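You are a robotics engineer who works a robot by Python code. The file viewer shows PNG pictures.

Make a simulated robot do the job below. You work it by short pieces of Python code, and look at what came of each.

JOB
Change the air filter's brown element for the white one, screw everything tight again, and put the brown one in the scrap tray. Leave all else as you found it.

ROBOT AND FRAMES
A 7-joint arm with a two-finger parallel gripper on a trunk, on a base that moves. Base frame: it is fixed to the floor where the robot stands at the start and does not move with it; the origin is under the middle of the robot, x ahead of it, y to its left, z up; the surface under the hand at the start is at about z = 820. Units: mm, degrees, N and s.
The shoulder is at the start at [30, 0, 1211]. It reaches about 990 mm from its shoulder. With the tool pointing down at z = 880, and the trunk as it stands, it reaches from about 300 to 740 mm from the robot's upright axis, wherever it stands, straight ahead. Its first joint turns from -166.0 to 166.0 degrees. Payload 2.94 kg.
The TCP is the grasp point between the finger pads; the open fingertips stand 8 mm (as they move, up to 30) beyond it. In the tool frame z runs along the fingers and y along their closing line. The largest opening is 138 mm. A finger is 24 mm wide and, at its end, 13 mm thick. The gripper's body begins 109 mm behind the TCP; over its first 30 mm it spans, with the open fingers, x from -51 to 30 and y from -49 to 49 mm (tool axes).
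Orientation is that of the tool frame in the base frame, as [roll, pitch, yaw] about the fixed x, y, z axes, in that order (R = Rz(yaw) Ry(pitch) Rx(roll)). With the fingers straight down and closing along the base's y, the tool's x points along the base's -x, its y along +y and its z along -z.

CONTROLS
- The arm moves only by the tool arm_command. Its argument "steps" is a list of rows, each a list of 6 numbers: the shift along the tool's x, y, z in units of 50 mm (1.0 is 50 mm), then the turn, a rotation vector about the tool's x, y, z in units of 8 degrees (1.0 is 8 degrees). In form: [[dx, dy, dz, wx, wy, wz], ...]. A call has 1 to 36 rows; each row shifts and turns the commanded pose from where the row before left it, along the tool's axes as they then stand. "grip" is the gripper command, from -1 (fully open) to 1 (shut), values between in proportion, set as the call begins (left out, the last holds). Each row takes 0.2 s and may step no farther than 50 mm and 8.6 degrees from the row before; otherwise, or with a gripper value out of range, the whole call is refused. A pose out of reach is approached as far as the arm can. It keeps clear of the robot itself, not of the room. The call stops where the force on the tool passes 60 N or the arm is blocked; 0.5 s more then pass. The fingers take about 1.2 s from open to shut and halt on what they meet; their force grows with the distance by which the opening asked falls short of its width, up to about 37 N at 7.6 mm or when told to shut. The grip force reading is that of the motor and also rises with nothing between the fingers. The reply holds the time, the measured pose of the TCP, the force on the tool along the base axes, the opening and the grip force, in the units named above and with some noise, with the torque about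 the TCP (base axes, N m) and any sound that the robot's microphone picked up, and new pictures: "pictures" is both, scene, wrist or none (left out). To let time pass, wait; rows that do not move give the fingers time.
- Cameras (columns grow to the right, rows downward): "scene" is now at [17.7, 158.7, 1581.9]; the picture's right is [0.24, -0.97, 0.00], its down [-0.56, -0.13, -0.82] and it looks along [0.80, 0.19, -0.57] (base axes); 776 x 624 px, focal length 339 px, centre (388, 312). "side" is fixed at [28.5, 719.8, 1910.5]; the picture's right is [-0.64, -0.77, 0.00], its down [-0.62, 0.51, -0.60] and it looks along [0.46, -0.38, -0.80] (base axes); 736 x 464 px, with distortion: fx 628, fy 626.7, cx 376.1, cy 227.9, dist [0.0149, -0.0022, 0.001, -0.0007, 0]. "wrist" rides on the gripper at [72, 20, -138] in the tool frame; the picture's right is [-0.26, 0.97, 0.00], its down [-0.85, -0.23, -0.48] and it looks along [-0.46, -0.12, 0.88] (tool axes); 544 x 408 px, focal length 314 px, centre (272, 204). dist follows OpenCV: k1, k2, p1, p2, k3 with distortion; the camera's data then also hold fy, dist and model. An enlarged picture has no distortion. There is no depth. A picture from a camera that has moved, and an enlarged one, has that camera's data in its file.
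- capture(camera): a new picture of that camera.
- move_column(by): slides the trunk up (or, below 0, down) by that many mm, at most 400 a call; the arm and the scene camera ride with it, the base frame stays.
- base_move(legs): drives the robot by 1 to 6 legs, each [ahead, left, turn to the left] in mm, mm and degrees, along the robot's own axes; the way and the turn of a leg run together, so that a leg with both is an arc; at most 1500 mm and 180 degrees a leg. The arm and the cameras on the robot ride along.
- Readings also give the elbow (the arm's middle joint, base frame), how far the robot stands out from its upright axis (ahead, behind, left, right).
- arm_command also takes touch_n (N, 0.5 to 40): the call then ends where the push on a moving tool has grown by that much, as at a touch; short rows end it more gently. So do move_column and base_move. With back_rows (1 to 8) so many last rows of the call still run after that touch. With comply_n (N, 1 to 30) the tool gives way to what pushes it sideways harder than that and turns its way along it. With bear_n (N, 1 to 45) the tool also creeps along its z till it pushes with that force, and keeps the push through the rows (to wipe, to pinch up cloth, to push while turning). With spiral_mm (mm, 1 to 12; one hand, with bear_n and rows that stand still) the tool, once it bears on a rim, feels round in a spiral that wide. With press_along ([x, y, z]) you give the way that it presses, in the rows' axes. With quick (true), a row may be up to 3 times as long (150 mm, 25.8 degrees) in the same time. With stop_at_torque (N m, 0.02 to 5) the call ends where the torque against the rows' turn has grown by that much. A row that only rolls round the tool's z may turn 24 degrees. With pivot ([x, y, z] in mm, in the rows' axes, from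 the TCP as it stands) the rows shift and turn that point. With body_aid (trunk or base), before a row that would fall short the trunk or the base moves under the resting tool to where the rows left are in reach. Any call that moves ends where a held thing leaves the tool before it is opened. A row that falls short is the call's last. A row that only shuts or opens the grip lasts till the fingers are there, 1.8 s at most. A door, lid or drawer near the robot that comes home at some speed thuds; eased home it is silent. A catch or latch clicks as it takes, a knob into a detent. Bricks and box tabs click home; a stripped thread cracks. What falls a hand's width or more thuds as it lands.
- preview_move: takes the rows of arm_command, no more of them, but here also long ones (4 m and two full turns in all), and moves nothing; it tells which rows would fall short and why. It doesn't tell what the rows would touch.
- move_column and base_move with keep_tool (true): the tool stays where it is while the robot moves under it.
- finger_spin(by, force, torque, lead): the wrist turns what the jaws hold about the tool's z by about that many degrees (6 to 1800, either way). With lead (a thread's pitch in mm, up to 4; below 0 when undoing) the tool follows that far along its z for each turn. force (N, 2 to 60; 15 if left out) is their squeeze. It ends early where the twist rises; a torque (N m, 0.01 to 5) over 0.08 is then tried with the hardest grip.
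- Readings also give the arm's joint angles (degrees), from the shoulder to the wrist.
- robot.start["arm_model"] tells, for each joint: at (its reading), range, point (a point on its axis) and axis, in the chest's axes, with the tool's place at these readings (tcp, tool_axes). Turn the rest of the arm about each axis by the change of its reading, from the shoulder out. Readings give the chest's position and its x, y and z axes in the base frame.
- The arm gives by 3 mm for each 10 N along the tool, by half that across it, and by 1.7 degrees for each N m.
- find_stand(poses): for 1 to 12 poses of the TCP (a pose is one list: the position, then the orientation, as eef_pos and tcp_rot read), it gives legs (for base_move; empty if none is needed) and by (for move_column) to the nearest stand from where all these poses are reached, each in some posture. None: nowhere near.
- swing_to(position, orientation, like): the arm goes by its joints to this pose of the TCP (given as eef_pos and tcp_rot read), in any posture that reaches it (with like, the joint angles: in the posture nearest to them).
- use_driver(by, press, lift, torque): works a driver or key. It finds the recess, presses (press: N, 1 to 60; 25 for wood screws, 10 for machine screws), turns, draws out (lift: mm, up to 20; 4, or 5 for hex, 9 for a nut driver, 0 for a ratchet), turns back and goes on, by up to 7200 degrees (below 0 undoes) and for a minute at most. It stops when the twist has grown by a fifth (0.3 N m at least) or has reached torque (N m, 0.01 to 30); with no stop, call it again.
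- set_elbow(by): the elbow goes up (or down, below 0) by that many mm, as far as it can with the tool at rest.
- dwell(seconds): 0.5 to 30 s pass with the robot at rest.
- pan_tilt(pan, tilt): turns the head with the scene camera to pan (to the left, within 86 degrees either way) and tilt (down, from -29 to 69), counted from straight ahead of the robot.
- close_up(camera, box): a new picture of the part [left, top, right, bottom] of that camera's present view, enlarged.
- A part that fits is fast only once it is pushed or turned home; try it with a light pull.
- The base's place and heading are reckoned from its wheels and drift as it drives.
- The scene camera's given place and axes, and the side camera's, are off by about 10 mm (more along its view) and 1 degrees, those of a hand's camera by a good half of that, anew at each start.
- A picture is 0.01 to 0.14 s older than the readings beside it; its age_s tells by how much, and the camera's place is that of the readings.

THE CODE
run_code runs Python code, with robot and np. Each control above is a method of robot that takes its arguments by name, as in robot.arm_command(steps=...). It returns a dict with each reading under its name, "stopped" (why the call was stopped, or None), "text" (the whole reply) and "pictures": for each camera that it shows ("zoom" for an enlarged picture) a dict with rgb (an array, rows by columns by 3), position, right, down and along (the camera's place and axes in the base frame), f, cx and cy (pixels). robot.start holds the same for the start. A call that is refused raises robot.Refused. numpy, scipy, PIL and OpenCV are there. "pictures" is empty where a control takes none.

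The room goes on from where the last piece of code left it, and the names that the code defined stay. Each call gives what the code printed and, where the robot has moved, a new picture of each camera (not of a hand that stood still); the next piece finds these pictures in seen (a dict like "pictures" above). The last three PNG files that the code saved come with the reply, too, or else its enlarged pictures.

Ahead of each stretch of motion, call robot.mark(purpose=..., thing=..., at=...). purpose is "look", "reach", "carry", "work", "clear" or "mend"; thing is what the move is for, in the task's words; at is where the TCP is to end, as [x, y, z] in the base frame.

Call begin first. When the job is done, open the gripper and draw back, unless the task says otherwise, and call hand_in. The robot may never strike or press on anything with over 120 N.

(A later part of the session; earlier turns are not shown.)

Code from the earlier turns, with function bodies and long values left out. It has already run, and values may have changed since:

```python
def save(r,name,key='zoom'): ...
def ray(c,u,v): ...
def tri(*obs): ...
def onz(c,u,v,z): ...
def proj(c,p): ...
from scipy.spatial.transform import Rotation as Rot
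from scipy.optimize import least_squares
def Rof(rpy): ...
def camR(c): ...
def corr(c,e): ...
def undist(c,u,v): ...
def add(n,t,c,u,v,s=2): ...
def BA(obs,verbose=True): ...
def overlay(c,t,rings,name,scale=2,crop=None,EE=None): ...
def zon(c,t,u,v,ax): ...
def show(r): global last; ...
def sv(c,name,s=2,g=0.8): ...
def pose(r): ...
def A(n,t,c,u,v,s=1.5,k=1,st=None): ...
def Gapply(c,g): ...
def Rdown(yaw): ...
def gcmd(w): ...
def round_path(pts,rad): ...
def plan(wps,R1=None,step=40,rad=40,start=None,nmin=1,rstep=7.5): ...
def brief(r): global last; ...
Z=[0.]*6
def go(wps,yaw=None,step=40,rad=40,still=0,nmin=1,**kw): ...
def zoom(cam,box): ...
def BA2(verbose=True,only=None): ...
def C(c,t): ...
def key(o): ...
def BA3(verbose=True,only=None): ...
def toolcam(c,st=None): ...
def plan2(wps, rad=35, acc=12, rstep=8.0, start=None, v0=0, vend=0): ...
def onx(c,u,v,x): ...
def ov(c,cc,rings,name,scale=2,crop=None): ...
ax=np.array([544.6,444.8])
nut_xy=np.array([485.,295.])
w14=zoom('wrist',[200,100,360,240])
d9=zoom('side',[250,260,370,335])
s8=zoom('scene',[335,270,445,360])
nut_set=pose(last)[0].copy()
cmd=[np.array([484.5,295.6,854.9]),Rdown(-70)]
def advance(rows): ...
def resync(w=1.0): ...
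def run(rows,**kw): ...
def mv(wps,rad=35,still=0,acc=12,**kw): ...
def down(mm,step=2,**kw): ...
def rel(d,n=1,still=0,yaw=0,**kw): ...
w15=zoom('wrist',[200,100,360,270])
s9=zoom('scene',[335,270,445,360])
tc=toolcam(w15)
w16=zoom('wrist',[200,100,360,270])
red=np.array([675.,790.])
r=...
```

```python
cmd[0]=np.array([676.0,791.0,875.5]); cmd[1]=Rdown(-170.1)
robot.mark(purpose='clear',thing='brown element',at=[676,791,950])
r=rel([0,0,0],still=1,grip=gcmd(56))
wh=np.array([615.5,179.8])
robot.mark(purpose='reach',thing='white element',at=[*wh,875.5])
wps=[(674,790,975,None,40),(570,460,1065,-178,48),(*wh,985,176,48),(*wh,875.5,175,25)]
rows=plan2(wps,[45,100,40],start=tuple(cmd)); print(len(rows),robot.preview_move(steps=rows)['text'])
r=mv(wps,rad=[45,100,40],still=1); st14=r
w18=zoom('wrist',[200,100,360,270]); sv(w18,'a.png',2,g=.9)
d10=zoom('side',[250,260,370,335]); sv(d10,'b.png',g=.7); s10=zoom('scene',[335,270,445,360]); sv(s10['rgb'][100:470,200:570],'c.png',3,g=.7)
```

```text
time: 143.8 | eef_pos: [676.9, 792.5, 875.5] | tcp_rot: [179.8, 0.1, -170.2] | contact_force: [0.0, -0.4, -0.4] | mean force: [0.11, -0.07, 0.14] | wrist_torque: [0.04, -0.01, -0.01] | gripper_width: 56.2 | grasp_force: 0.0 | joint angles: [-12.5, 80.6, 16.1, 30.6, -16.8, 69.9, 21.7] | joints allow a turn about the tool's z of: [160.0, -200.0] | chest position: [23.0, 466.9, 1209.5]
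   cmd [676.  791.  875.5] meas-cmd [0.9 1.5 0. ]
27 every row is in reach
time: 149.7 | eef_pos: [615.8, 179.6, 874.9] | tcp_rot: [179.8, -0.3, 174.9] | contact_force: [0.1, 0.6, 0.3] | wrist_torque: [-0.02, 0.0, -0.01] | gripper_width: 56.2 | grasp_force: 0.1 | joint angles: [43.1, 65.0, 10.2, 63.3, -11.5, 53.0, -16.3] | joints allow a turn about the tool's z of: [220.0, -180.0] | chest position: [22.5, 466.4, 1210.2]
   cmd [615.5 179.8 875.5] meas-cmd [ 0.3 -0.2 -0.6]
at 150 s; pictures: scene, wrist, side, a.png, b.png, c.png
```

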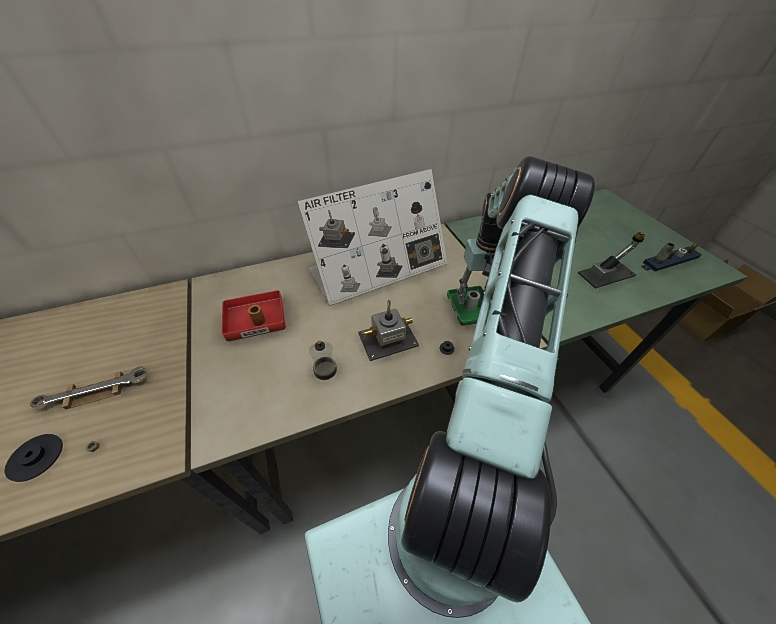

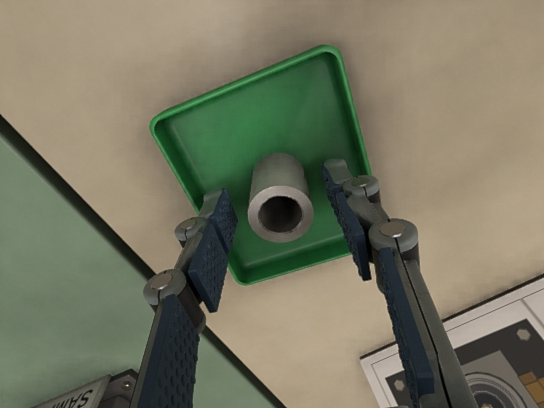

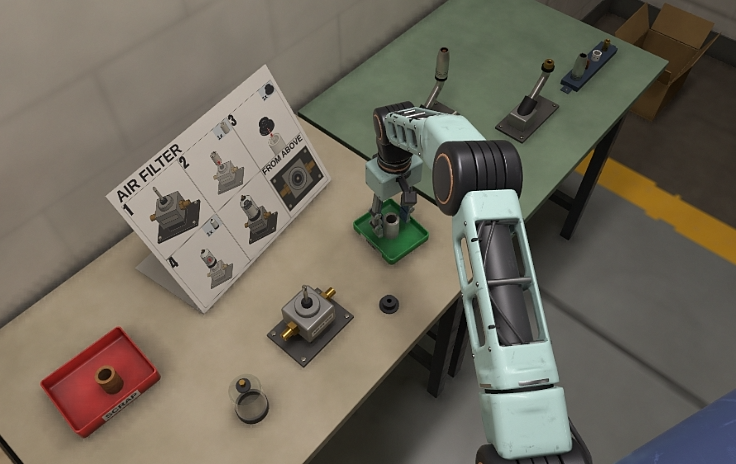

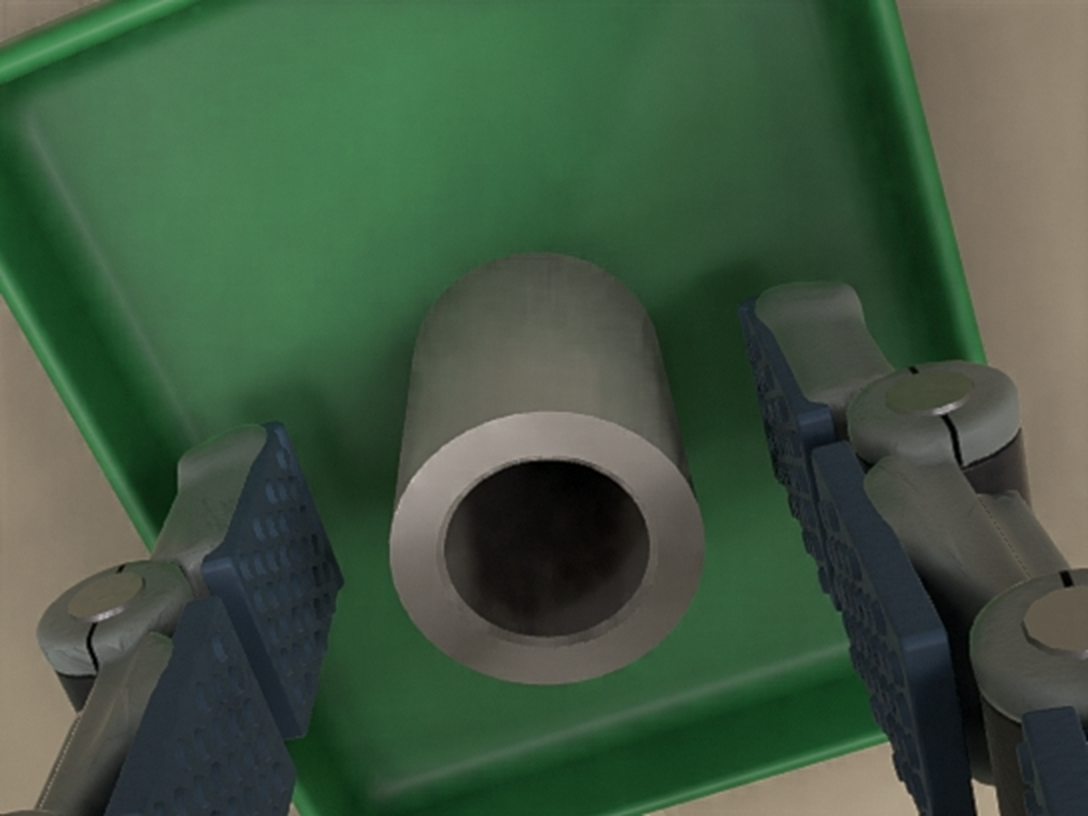

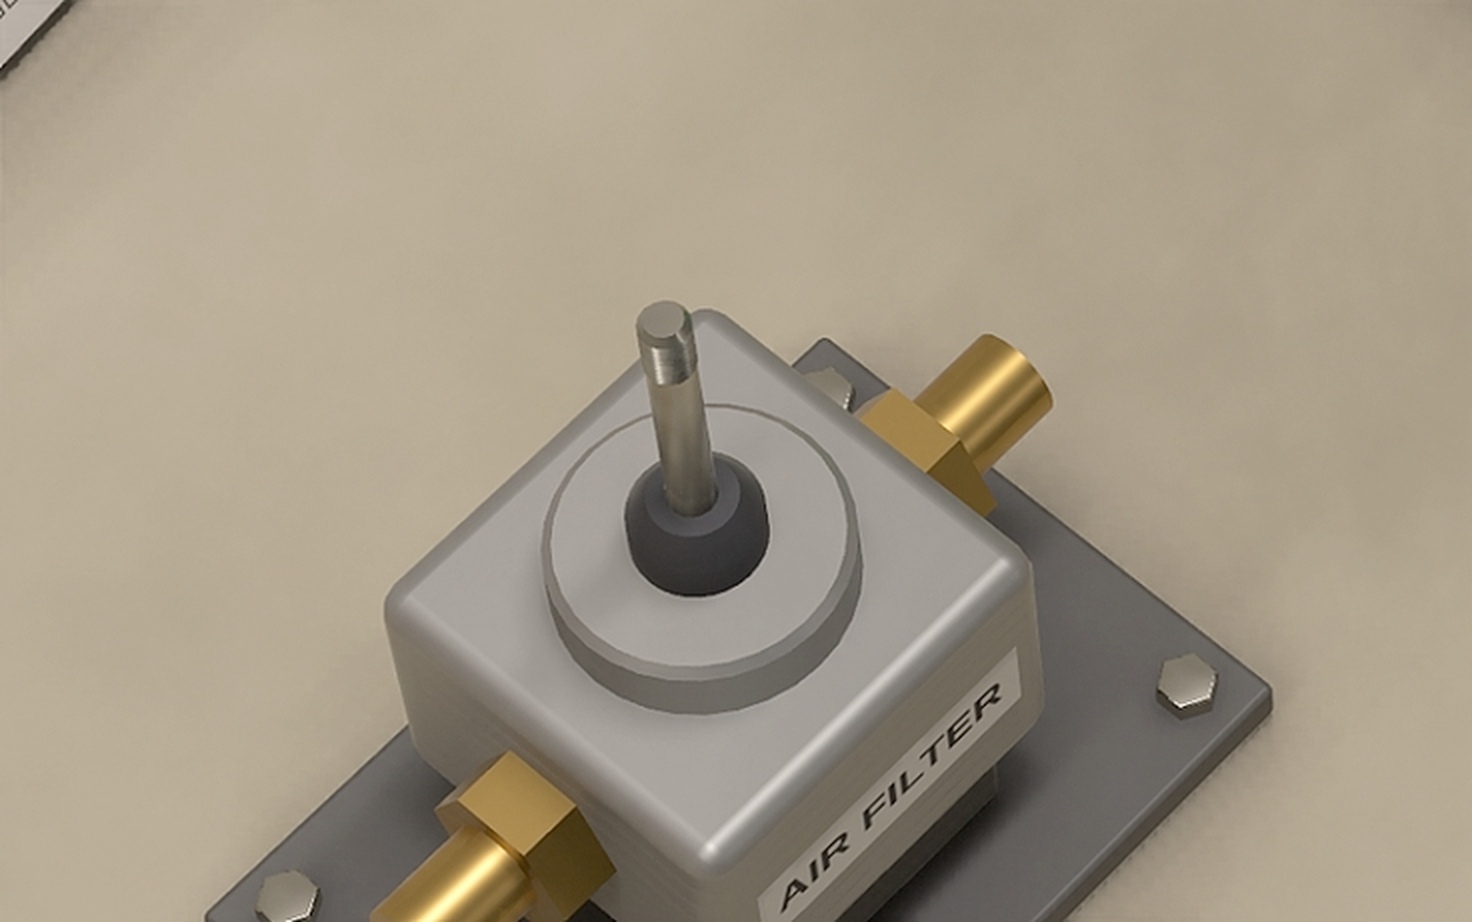

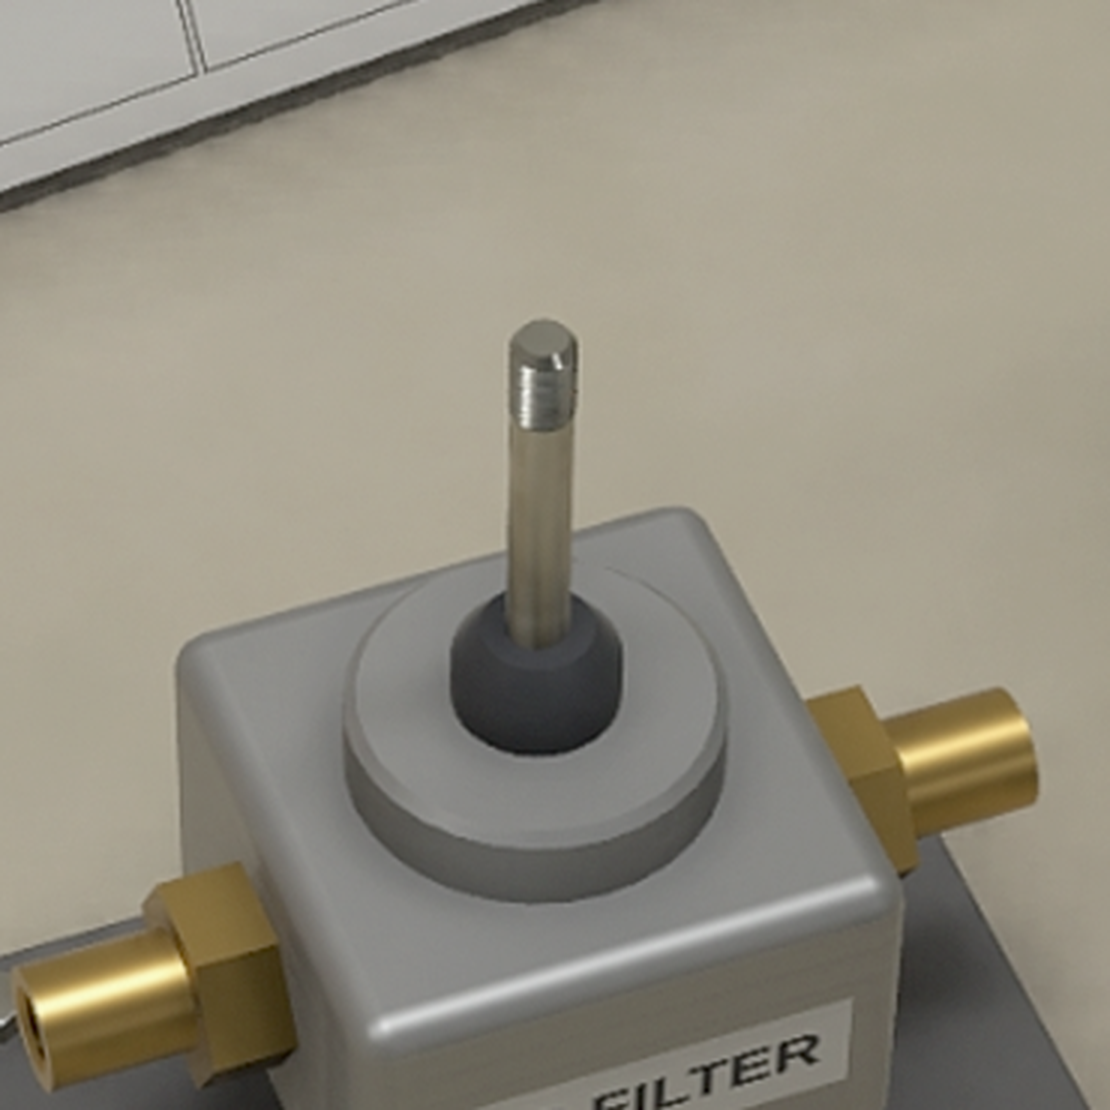

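```python
r=rel([2.0,1.2,0],still=3,grip=gcmd(29)); st15=r
w19=zoom('wrist',[200,100,360,270]); sv(w19,'c.png',1,g=.9)
if 31<r['gripper_width']<36:
    robot.mark(purpose='carry',thing='white element',at=[545,444.8,963])
    r=mv([(*cmd[0][:2],990,None,40),(545,444.3,1085,-170,45),(545,444.3,985,-170,18)],rad=[70,30],still=1); st16=r
    w20=zoom('wrist',[200,100,360,270]); sv(w20,'a.png',2,g=.9)
    s11=zoom('scene',[335,270,445,360]); sv(s11['rgb'][100:470,200:570],'b.png',3,g=.7)
```

```text
time: 150.8 | eef_pos: [617.9, 181.1, 876.5] | tcp_rot: [179.8, -0.4, 174.8] | contact_force: [0.3, 0.1, -0.7] | mean force: [0.07, 0.14, 0.08] | wrist_torque: [-0.03, -0.04, -0.02] | gripper_width: 33.7 | grasp_force: 17.7 | joint angles: [42.9, 65.0, 10.2, 63.1, -11.5, 53.1, -16.1] | joints allow a turn about the tool's z of: [220.0, -180.0] | chest position: [22.5, 466.4, 1210.1]
   cmd [617.5 181.  875.5] meas-cmd [0.4 0.1 1. ]
time: 154.8 | eef_pos: [543.6, 442.6, 984.5] | tcp_rot: [-179.9, 0.0, -170.2] | contact_force: [1.0, 0.4, 0.4] | wrist_torque: [0.01, 0.0, 0.0] | gripper_width: 33.7 | grasp_force: 17.8 | joint angles: [25.9, 34.8, 16.0, 103.1, -13.3, 43.9, -2.5] | joints allow a turn about the tool's z of: [230.0, -210.0] | chest position: [23.0, 467.0, 1210.1]
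   cmd [545.  444.3 985. ] meas-cmd [-1.4 -1.7 -0.5]
at 155 s; pictures: scene, wrist, side, c.png, a.png, b.png
```

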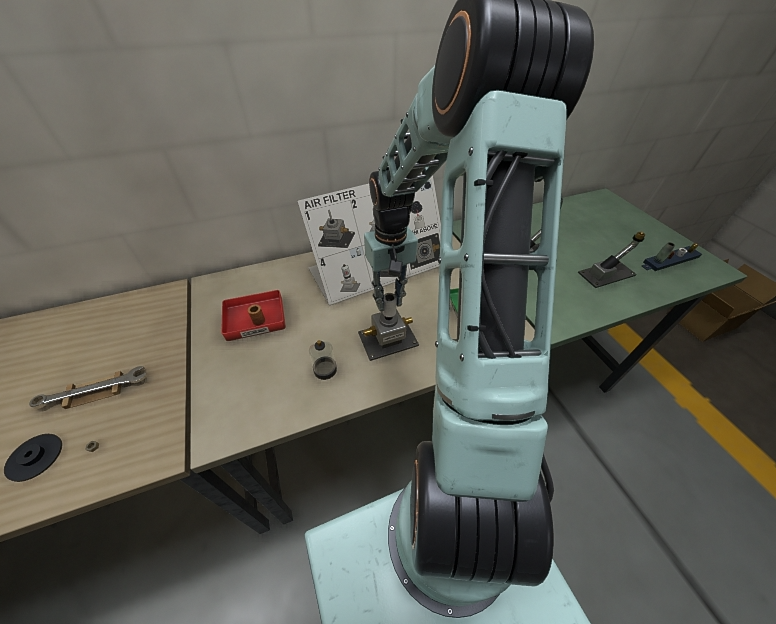

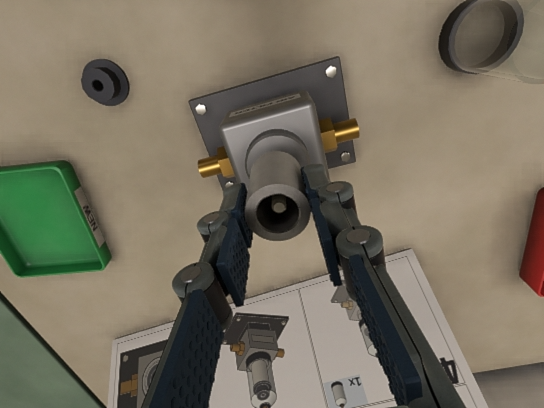

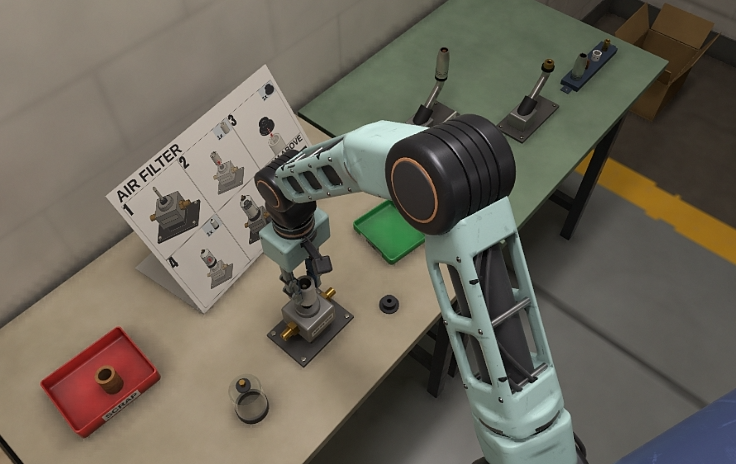

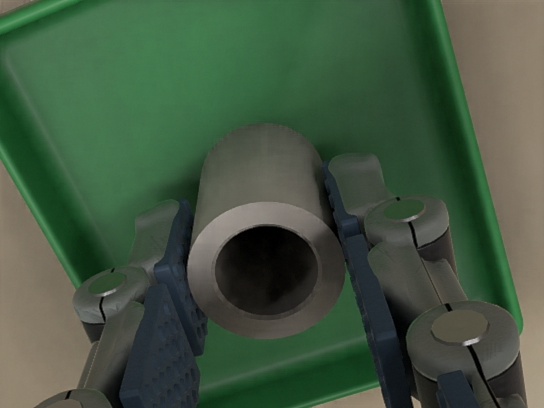

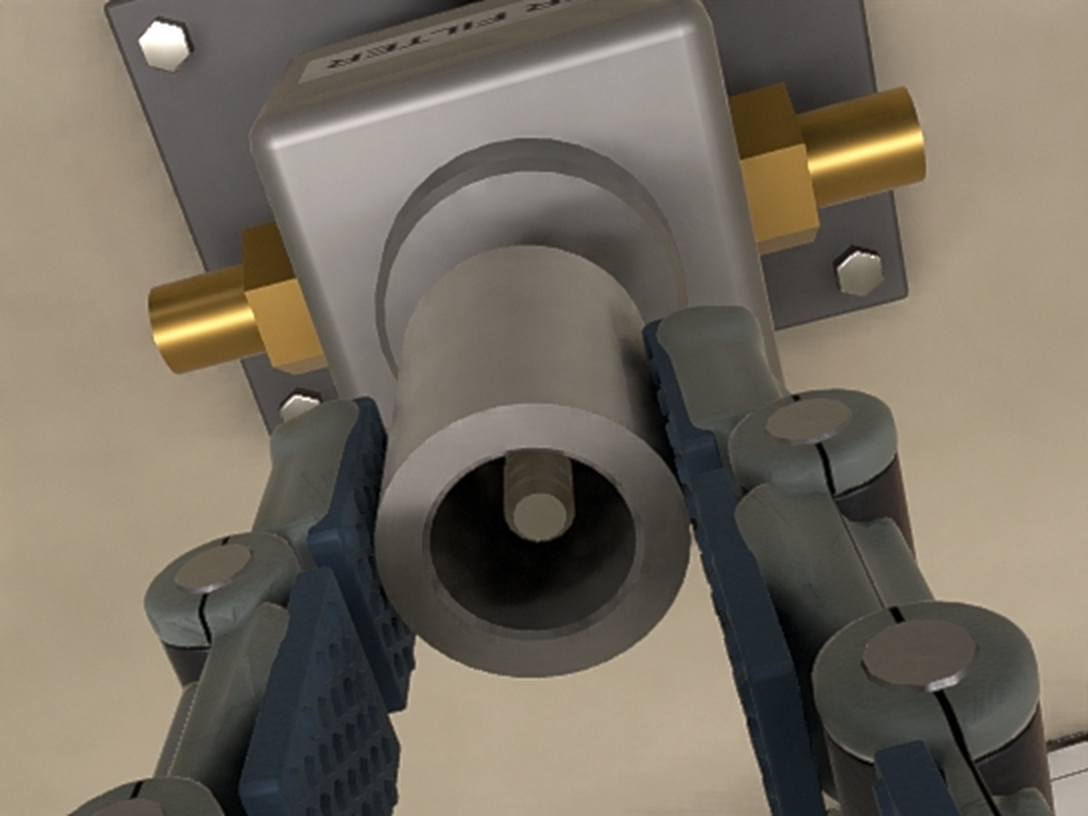

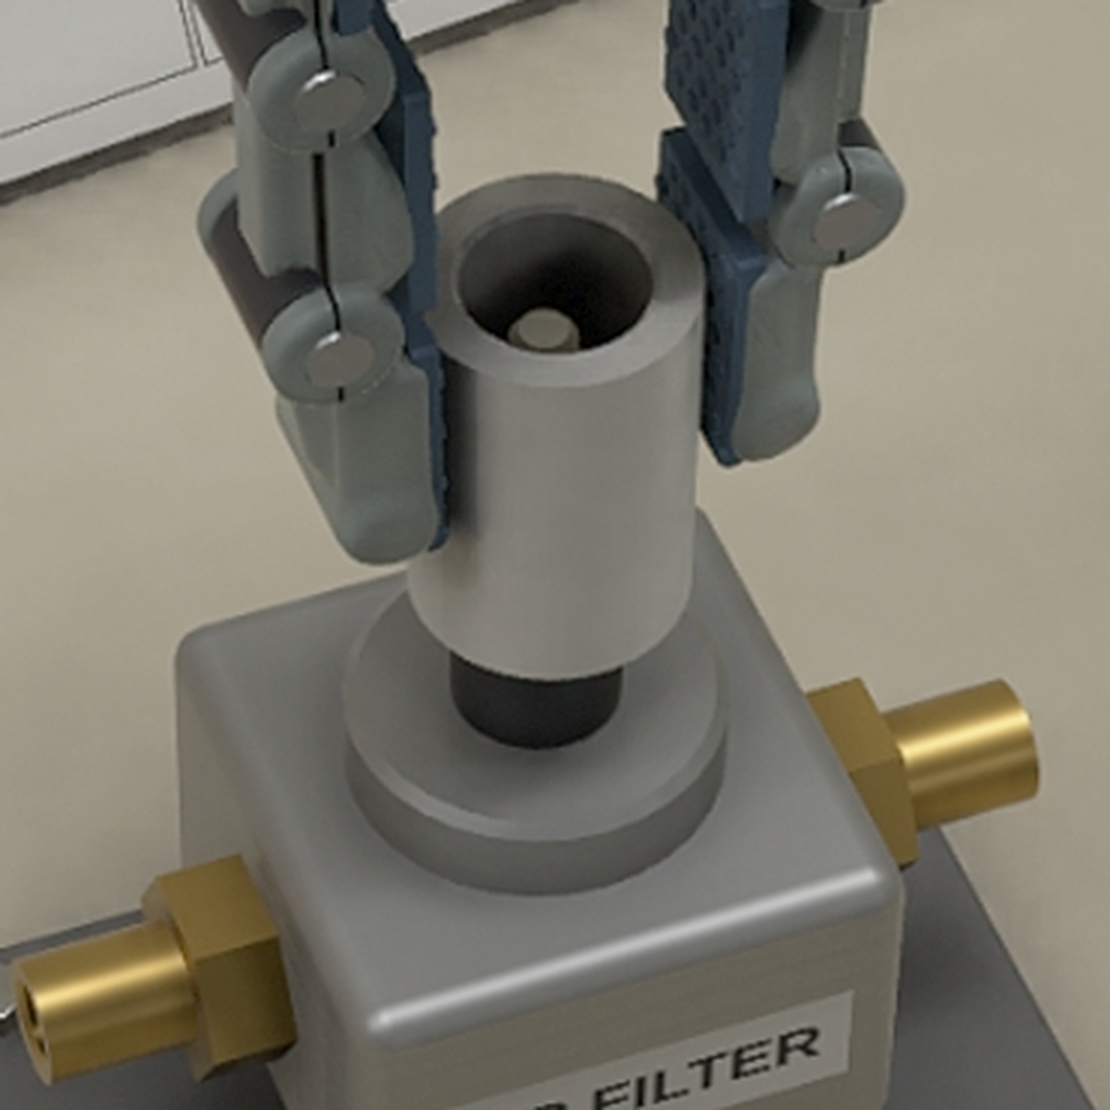

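```python
tc=toolcam(w20)
def fitcircle(c,pts,r,z0):
    def f(x): return [np.linalg.norm(onz(c,u,v,x[2])[:2]-x[:2])-r for u,v in pts]
    return least_squares(f,np.r_[np.mean([onz(c,u,v,z0)[:2] for u,v in pts],0),z0]).x
el=fitcircle(tc,np.array([(376,540),(690,540),(532,404),(534,678)])/2,17,2)
sp=onz(tc,539/2,517/2,el[2]+10.3); print(el,sp)
d=cmd[1]@np.r_[(sp-el)[:2],0]; print(d)
d=np.clip(d,-2.2,2.2)
r=rel([d[0],d[1],-5],n=1)
r=down(22,2.75,touch_n=4); st17=r
w21=zoom('wrist',[200,100,360,270]); sv(w21,'a.png',2,g=.9)
s12=zoom('scene',[335,270,445,360]); sv(s12['rgb'][100:470,200:570],'b.png',3,g=.7)
```

```text
[-0.6   1.69  2.37] [-2.7   2.04 12.67]
[2.  0.7 0. ]
time: 155.4 | eef_pos: [548.6, 444.4, 979.8] | tcp_rot: [-179.8, 0.0, -170.3] | contact_force: [0.2, 0.5, -1.1] | wrist_torque: [0.0, 0.01, 0.01] | gripper_width: 33.7 | grasp_force: 18.1 | joint angles: [25.6, 35.8, 15.8, 102.5, -13.5, 43.6, -2.3] | joints allow a turn about the tool's z of: [230.0, -200.0] | chest position: [23.2, 467.0, 1210.1]
   cmd [547. 445. 980.] meas-cmd [ 1.6 -0.6 -0.2]
time: 157.4 | eef_pos: [544.7, 444.9, 963.6] | tcp_rot: [-179.9, 0.0, -170.1] | contact_force: [-0.6, 0.6, 0.7] | wrist_torque: [-0.01, -0.05, 0.0] | gripper_width: 33.7 | grasp_force: 17.9 | joint angles: [25.1, 37.3, 15.2, 103.0, -14.0, 41.4, -1.9] | joints allow a turn about the tool's z of: [230.0, -210.0] | chest position: [22.9, 466.9, 1210.1] | stopped in row 8: the force on the tool changed by as much as was asked; the commanded pose now lies on the row's line, as far along as the tool got
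   cmd [544.7 444.9 963.6] meas-cmd [0. 0. 0.]
at 157 s; pictures: scene, wrist, side, a.png, b.png
```

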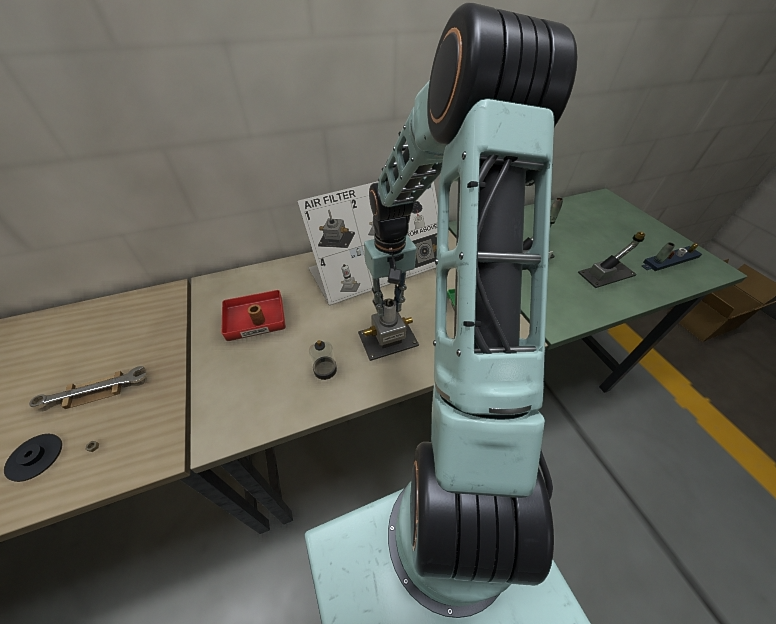

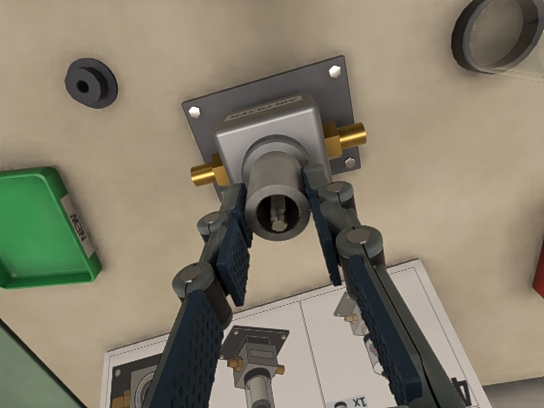

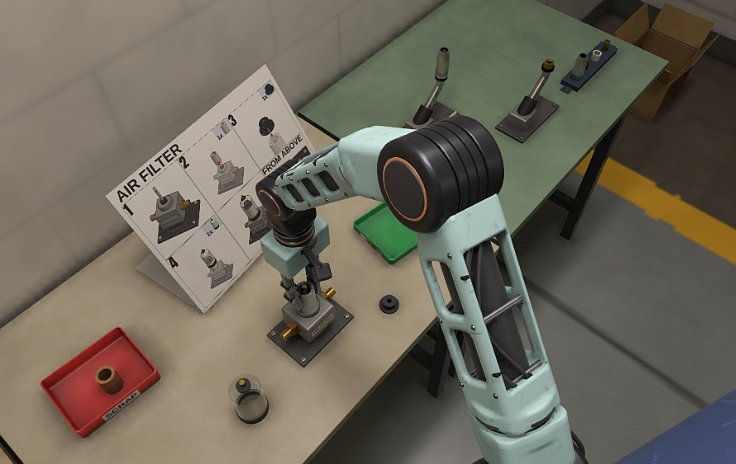

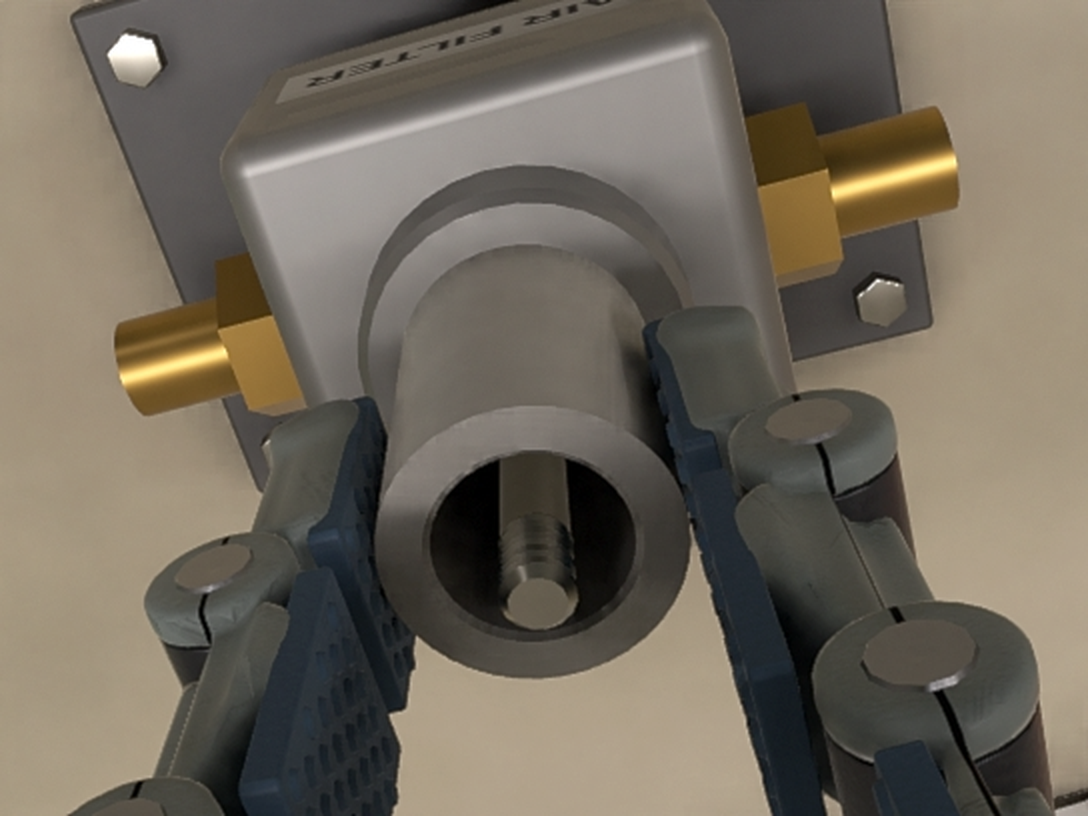

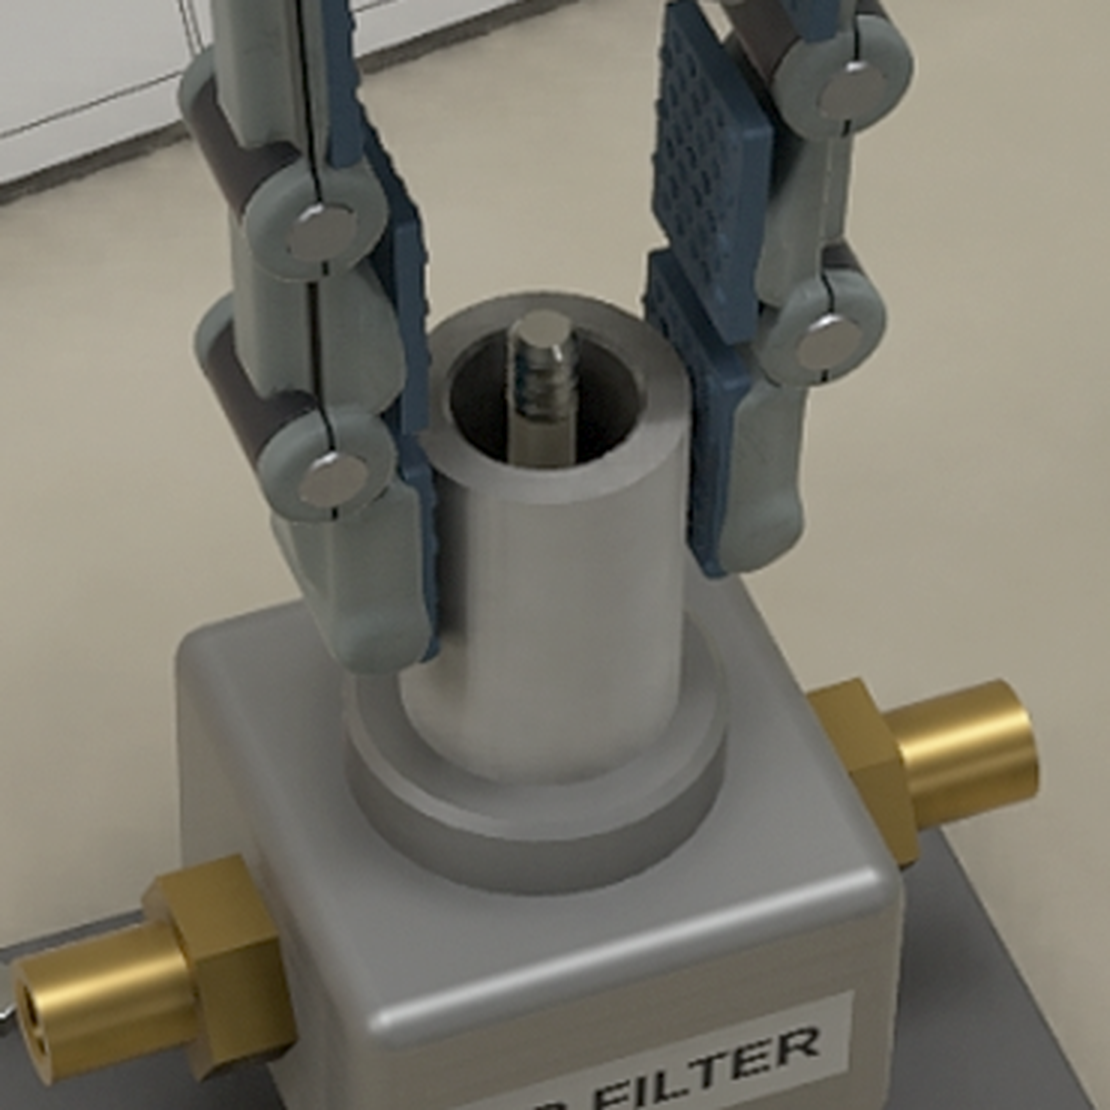

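```python
cmd[0]=np.array([546.3,445.0,963.6]); cmd[1]=Rdown(-170.1)
robot.mark(purpose='clear',thing='white element',at=[545,445,1030])
r=rel([0,0,0],still=1,grip=gcmd(52))
robot.mark(purpose='reach',thing='element nut',at=list(nut_set))
r=mv([(546,445,1055,None,30),(*nut_set[:2],975,-103,45),(*nut_set[:2],857,-100,30)],rad=[35,45],still=1); st18=r
w22=zoom('wrist',[200,100,360,240]); sv(w22,'a.png',2,g=.6)
d11=zoom('side',[250,260,370,335]); sv(np.vstack([d11['rgb'][100:380,180:530],d9['rgb'][100:380,180:530]]),'b.png',2,g=.8)
```

```text
time: 158.1 | eef_pos: [546.4, 444.6, 962.3] | tcp_rot: [-179.9, 0.0, -170.1] | contact_force: [0.5, -0.7, -0.2] | mean force: [0.07, 0.33, 0.04] | wrist_torque: [0.04, -0.04, -0.01] | gripper_width: 52.1 | grasp_force: 0.1 | joint angles: [25.1, 37.4, 15.1, 102.9, -14.0, 41.5, -1.9] | joints allow a turn about the tool's z of: [230.0, -210.0] | chest position: [23.0, 466.9, 1210.1]
   cmd [546.3 445.  963.6] meas-cmd [ 0.1 -0.4 -1.3]
time: 162.4 | eef_pos: [483.4, 294.4, 857.4] | tcp_rot: [179.7, 0.0, -99.7] | contact_force: [0.7, 0.1, 0.1] | wrist_torque: [-0.04, 0.04, -0.02] | gripper_width: 52.1 | grasp_force: 0.2 | joint angles: [49.4, 49.2, 20.8, 107.5, -33.3, 29.8, -75.6] | joints allow a turn about the tool's z of: [330.0, -120.0] | chest position: [23.1, 467.0, 1210.4]
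   cmd [484.  296.2 857. ] meas-cmd [-0.6 -1.8  0.4]
at 162 s; pictures: scene, wrist, side, a.png, b.png
```

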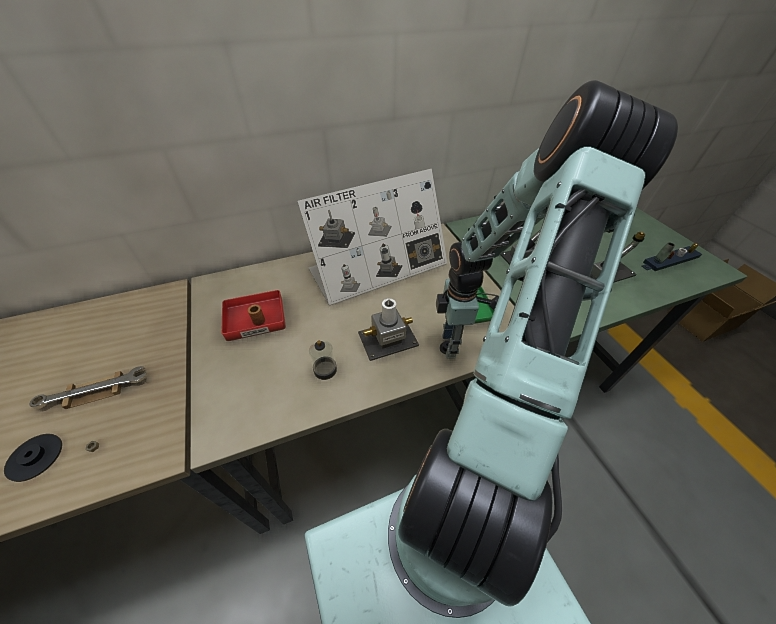

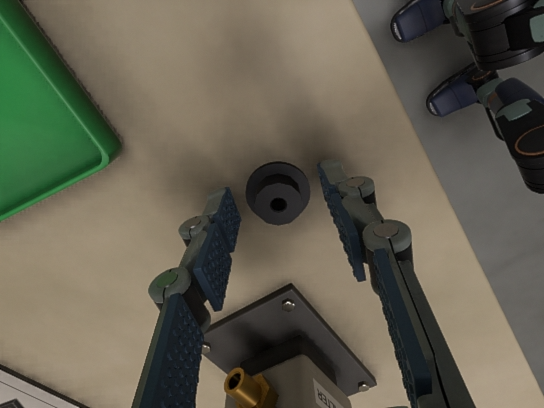

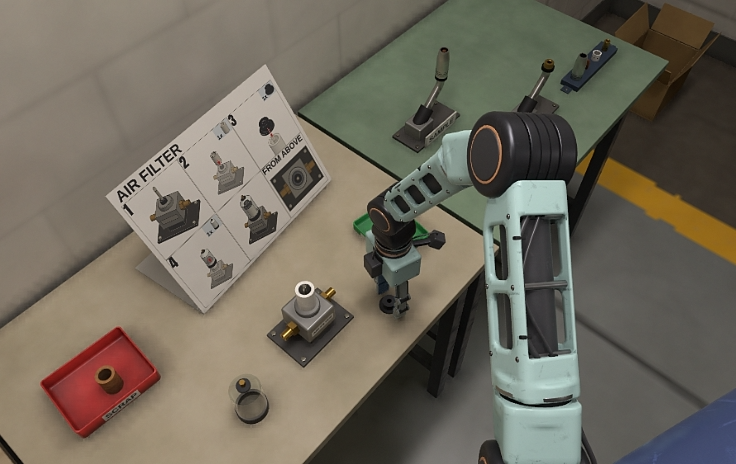

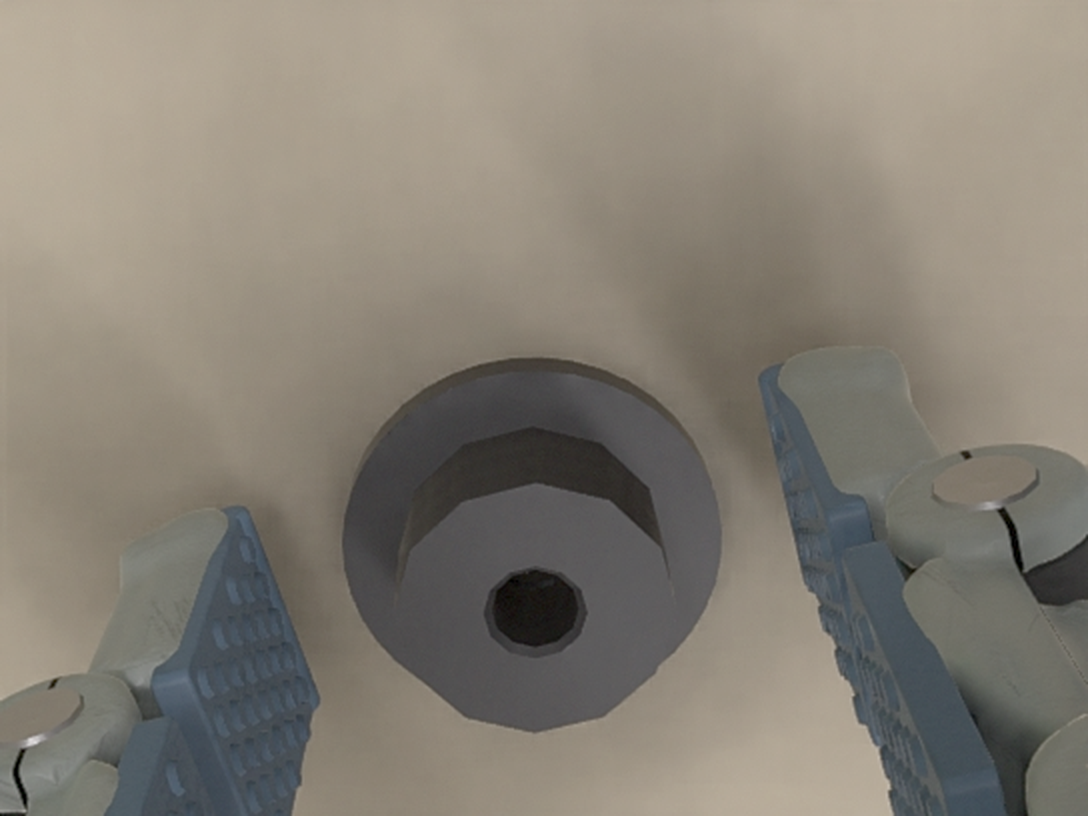

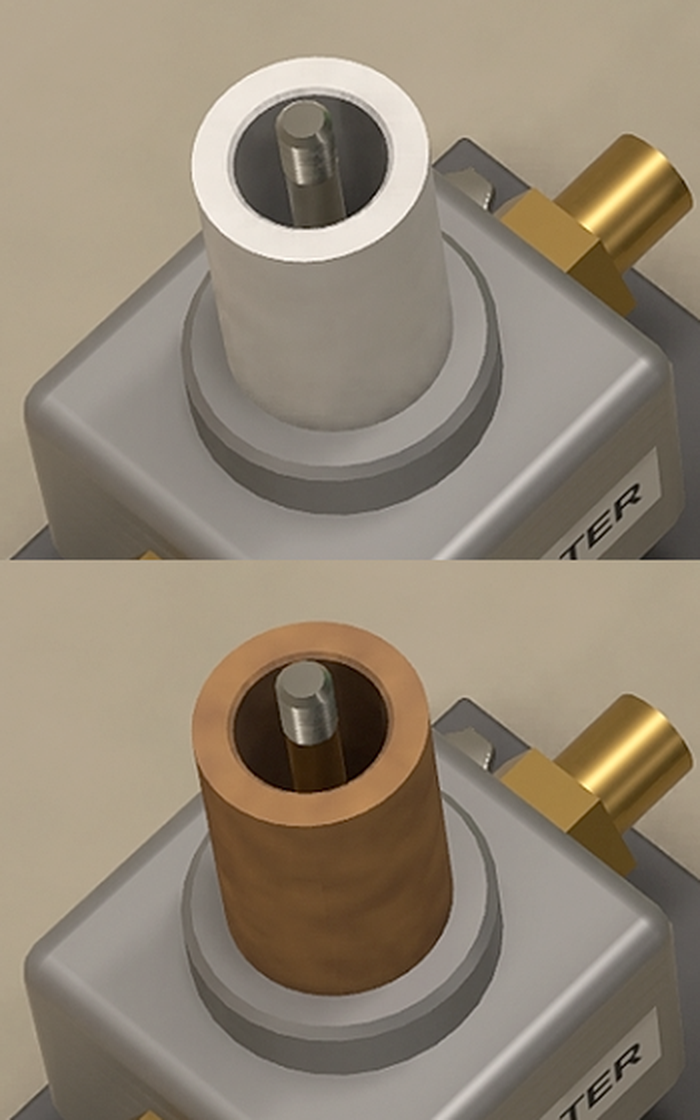

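```python
r=rel([0.6,1.6,-1.8],still=3,grip=gcmd(21)); st19=r
w23=zoom('wrist',[200,100,360,240]); sv(w23,'c.png',1,g=.6)
if 25<r['gripper_width']<29:
    robot.mark(purpose='carry',thing='element nut',at=[545,444.6,1002])
    r=mv([(*cmd[0][:2],990,None,40),(545,444.6,1055,-100,45),(545,444.6,1013,-100,16)],rad=[65,22],still=1); st20=r
    w24=zoom('wrist',[170,40,390,240]); sv(w24,'a.png',2,g=.7)
    d12=zoom('side',[250,260,370,335]); s13=zoom('scene',[335,270,445,360])
    sv(np.hstack([d12['rgb'][40:380,200:480],s13['rgb'][70:410,260:500]]),'b.png',3,g=.7)
```

```text
time: 163.5 | eef_pos: [485.1, 296.0, 856.3] | tcp_rot: [179.7, 0.0, -99.7] | contact_force: [-0.4, 0.3, 0.1] | mean force: [-0.12, -0.09, -0.03] | wrist_torque: [0.03, 0.05, -0.01] | gripper_width: 27.4 | grasp_force: 21.2 | joint angles: [49.0, 49.4, 20.7, 107.4, -33.3, 29.7, -75.3] | joints allow a turn about the tool's z of: [330.0, -120.0] | chest position: [23.0, 466.9, 1210.4]
   cmd [484.6 297.8 855.2] meas-cmd [ 0.5 -1.8  1.1]
time: 166.5 | eef_pos: [547.1, 444.3, 1011.4] | tcp_rot: [179.7, -0.1, -99.7] | contact_force: [0.5, -0.5, -0.4] | wrist_torque: [0.0, -0.01, 0.0] | gripper_width: 27.4 | grasp_force: 21.9 | joint angles: [37.1, 35.4, 31.2, 101.5, -23.2, 50.0, -65.2] | joints allow a turn about the tool's z of: [300.0, -130.0] | chest position: [23.0, 467.0, 1210.4]
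   cmd [ 545.   444.6 1013. ] meas-cmd [ 2.1 -0.3 -1.6]
at 166 s; pictures: scene, wrist, side, c.png, a.png, b.png
```

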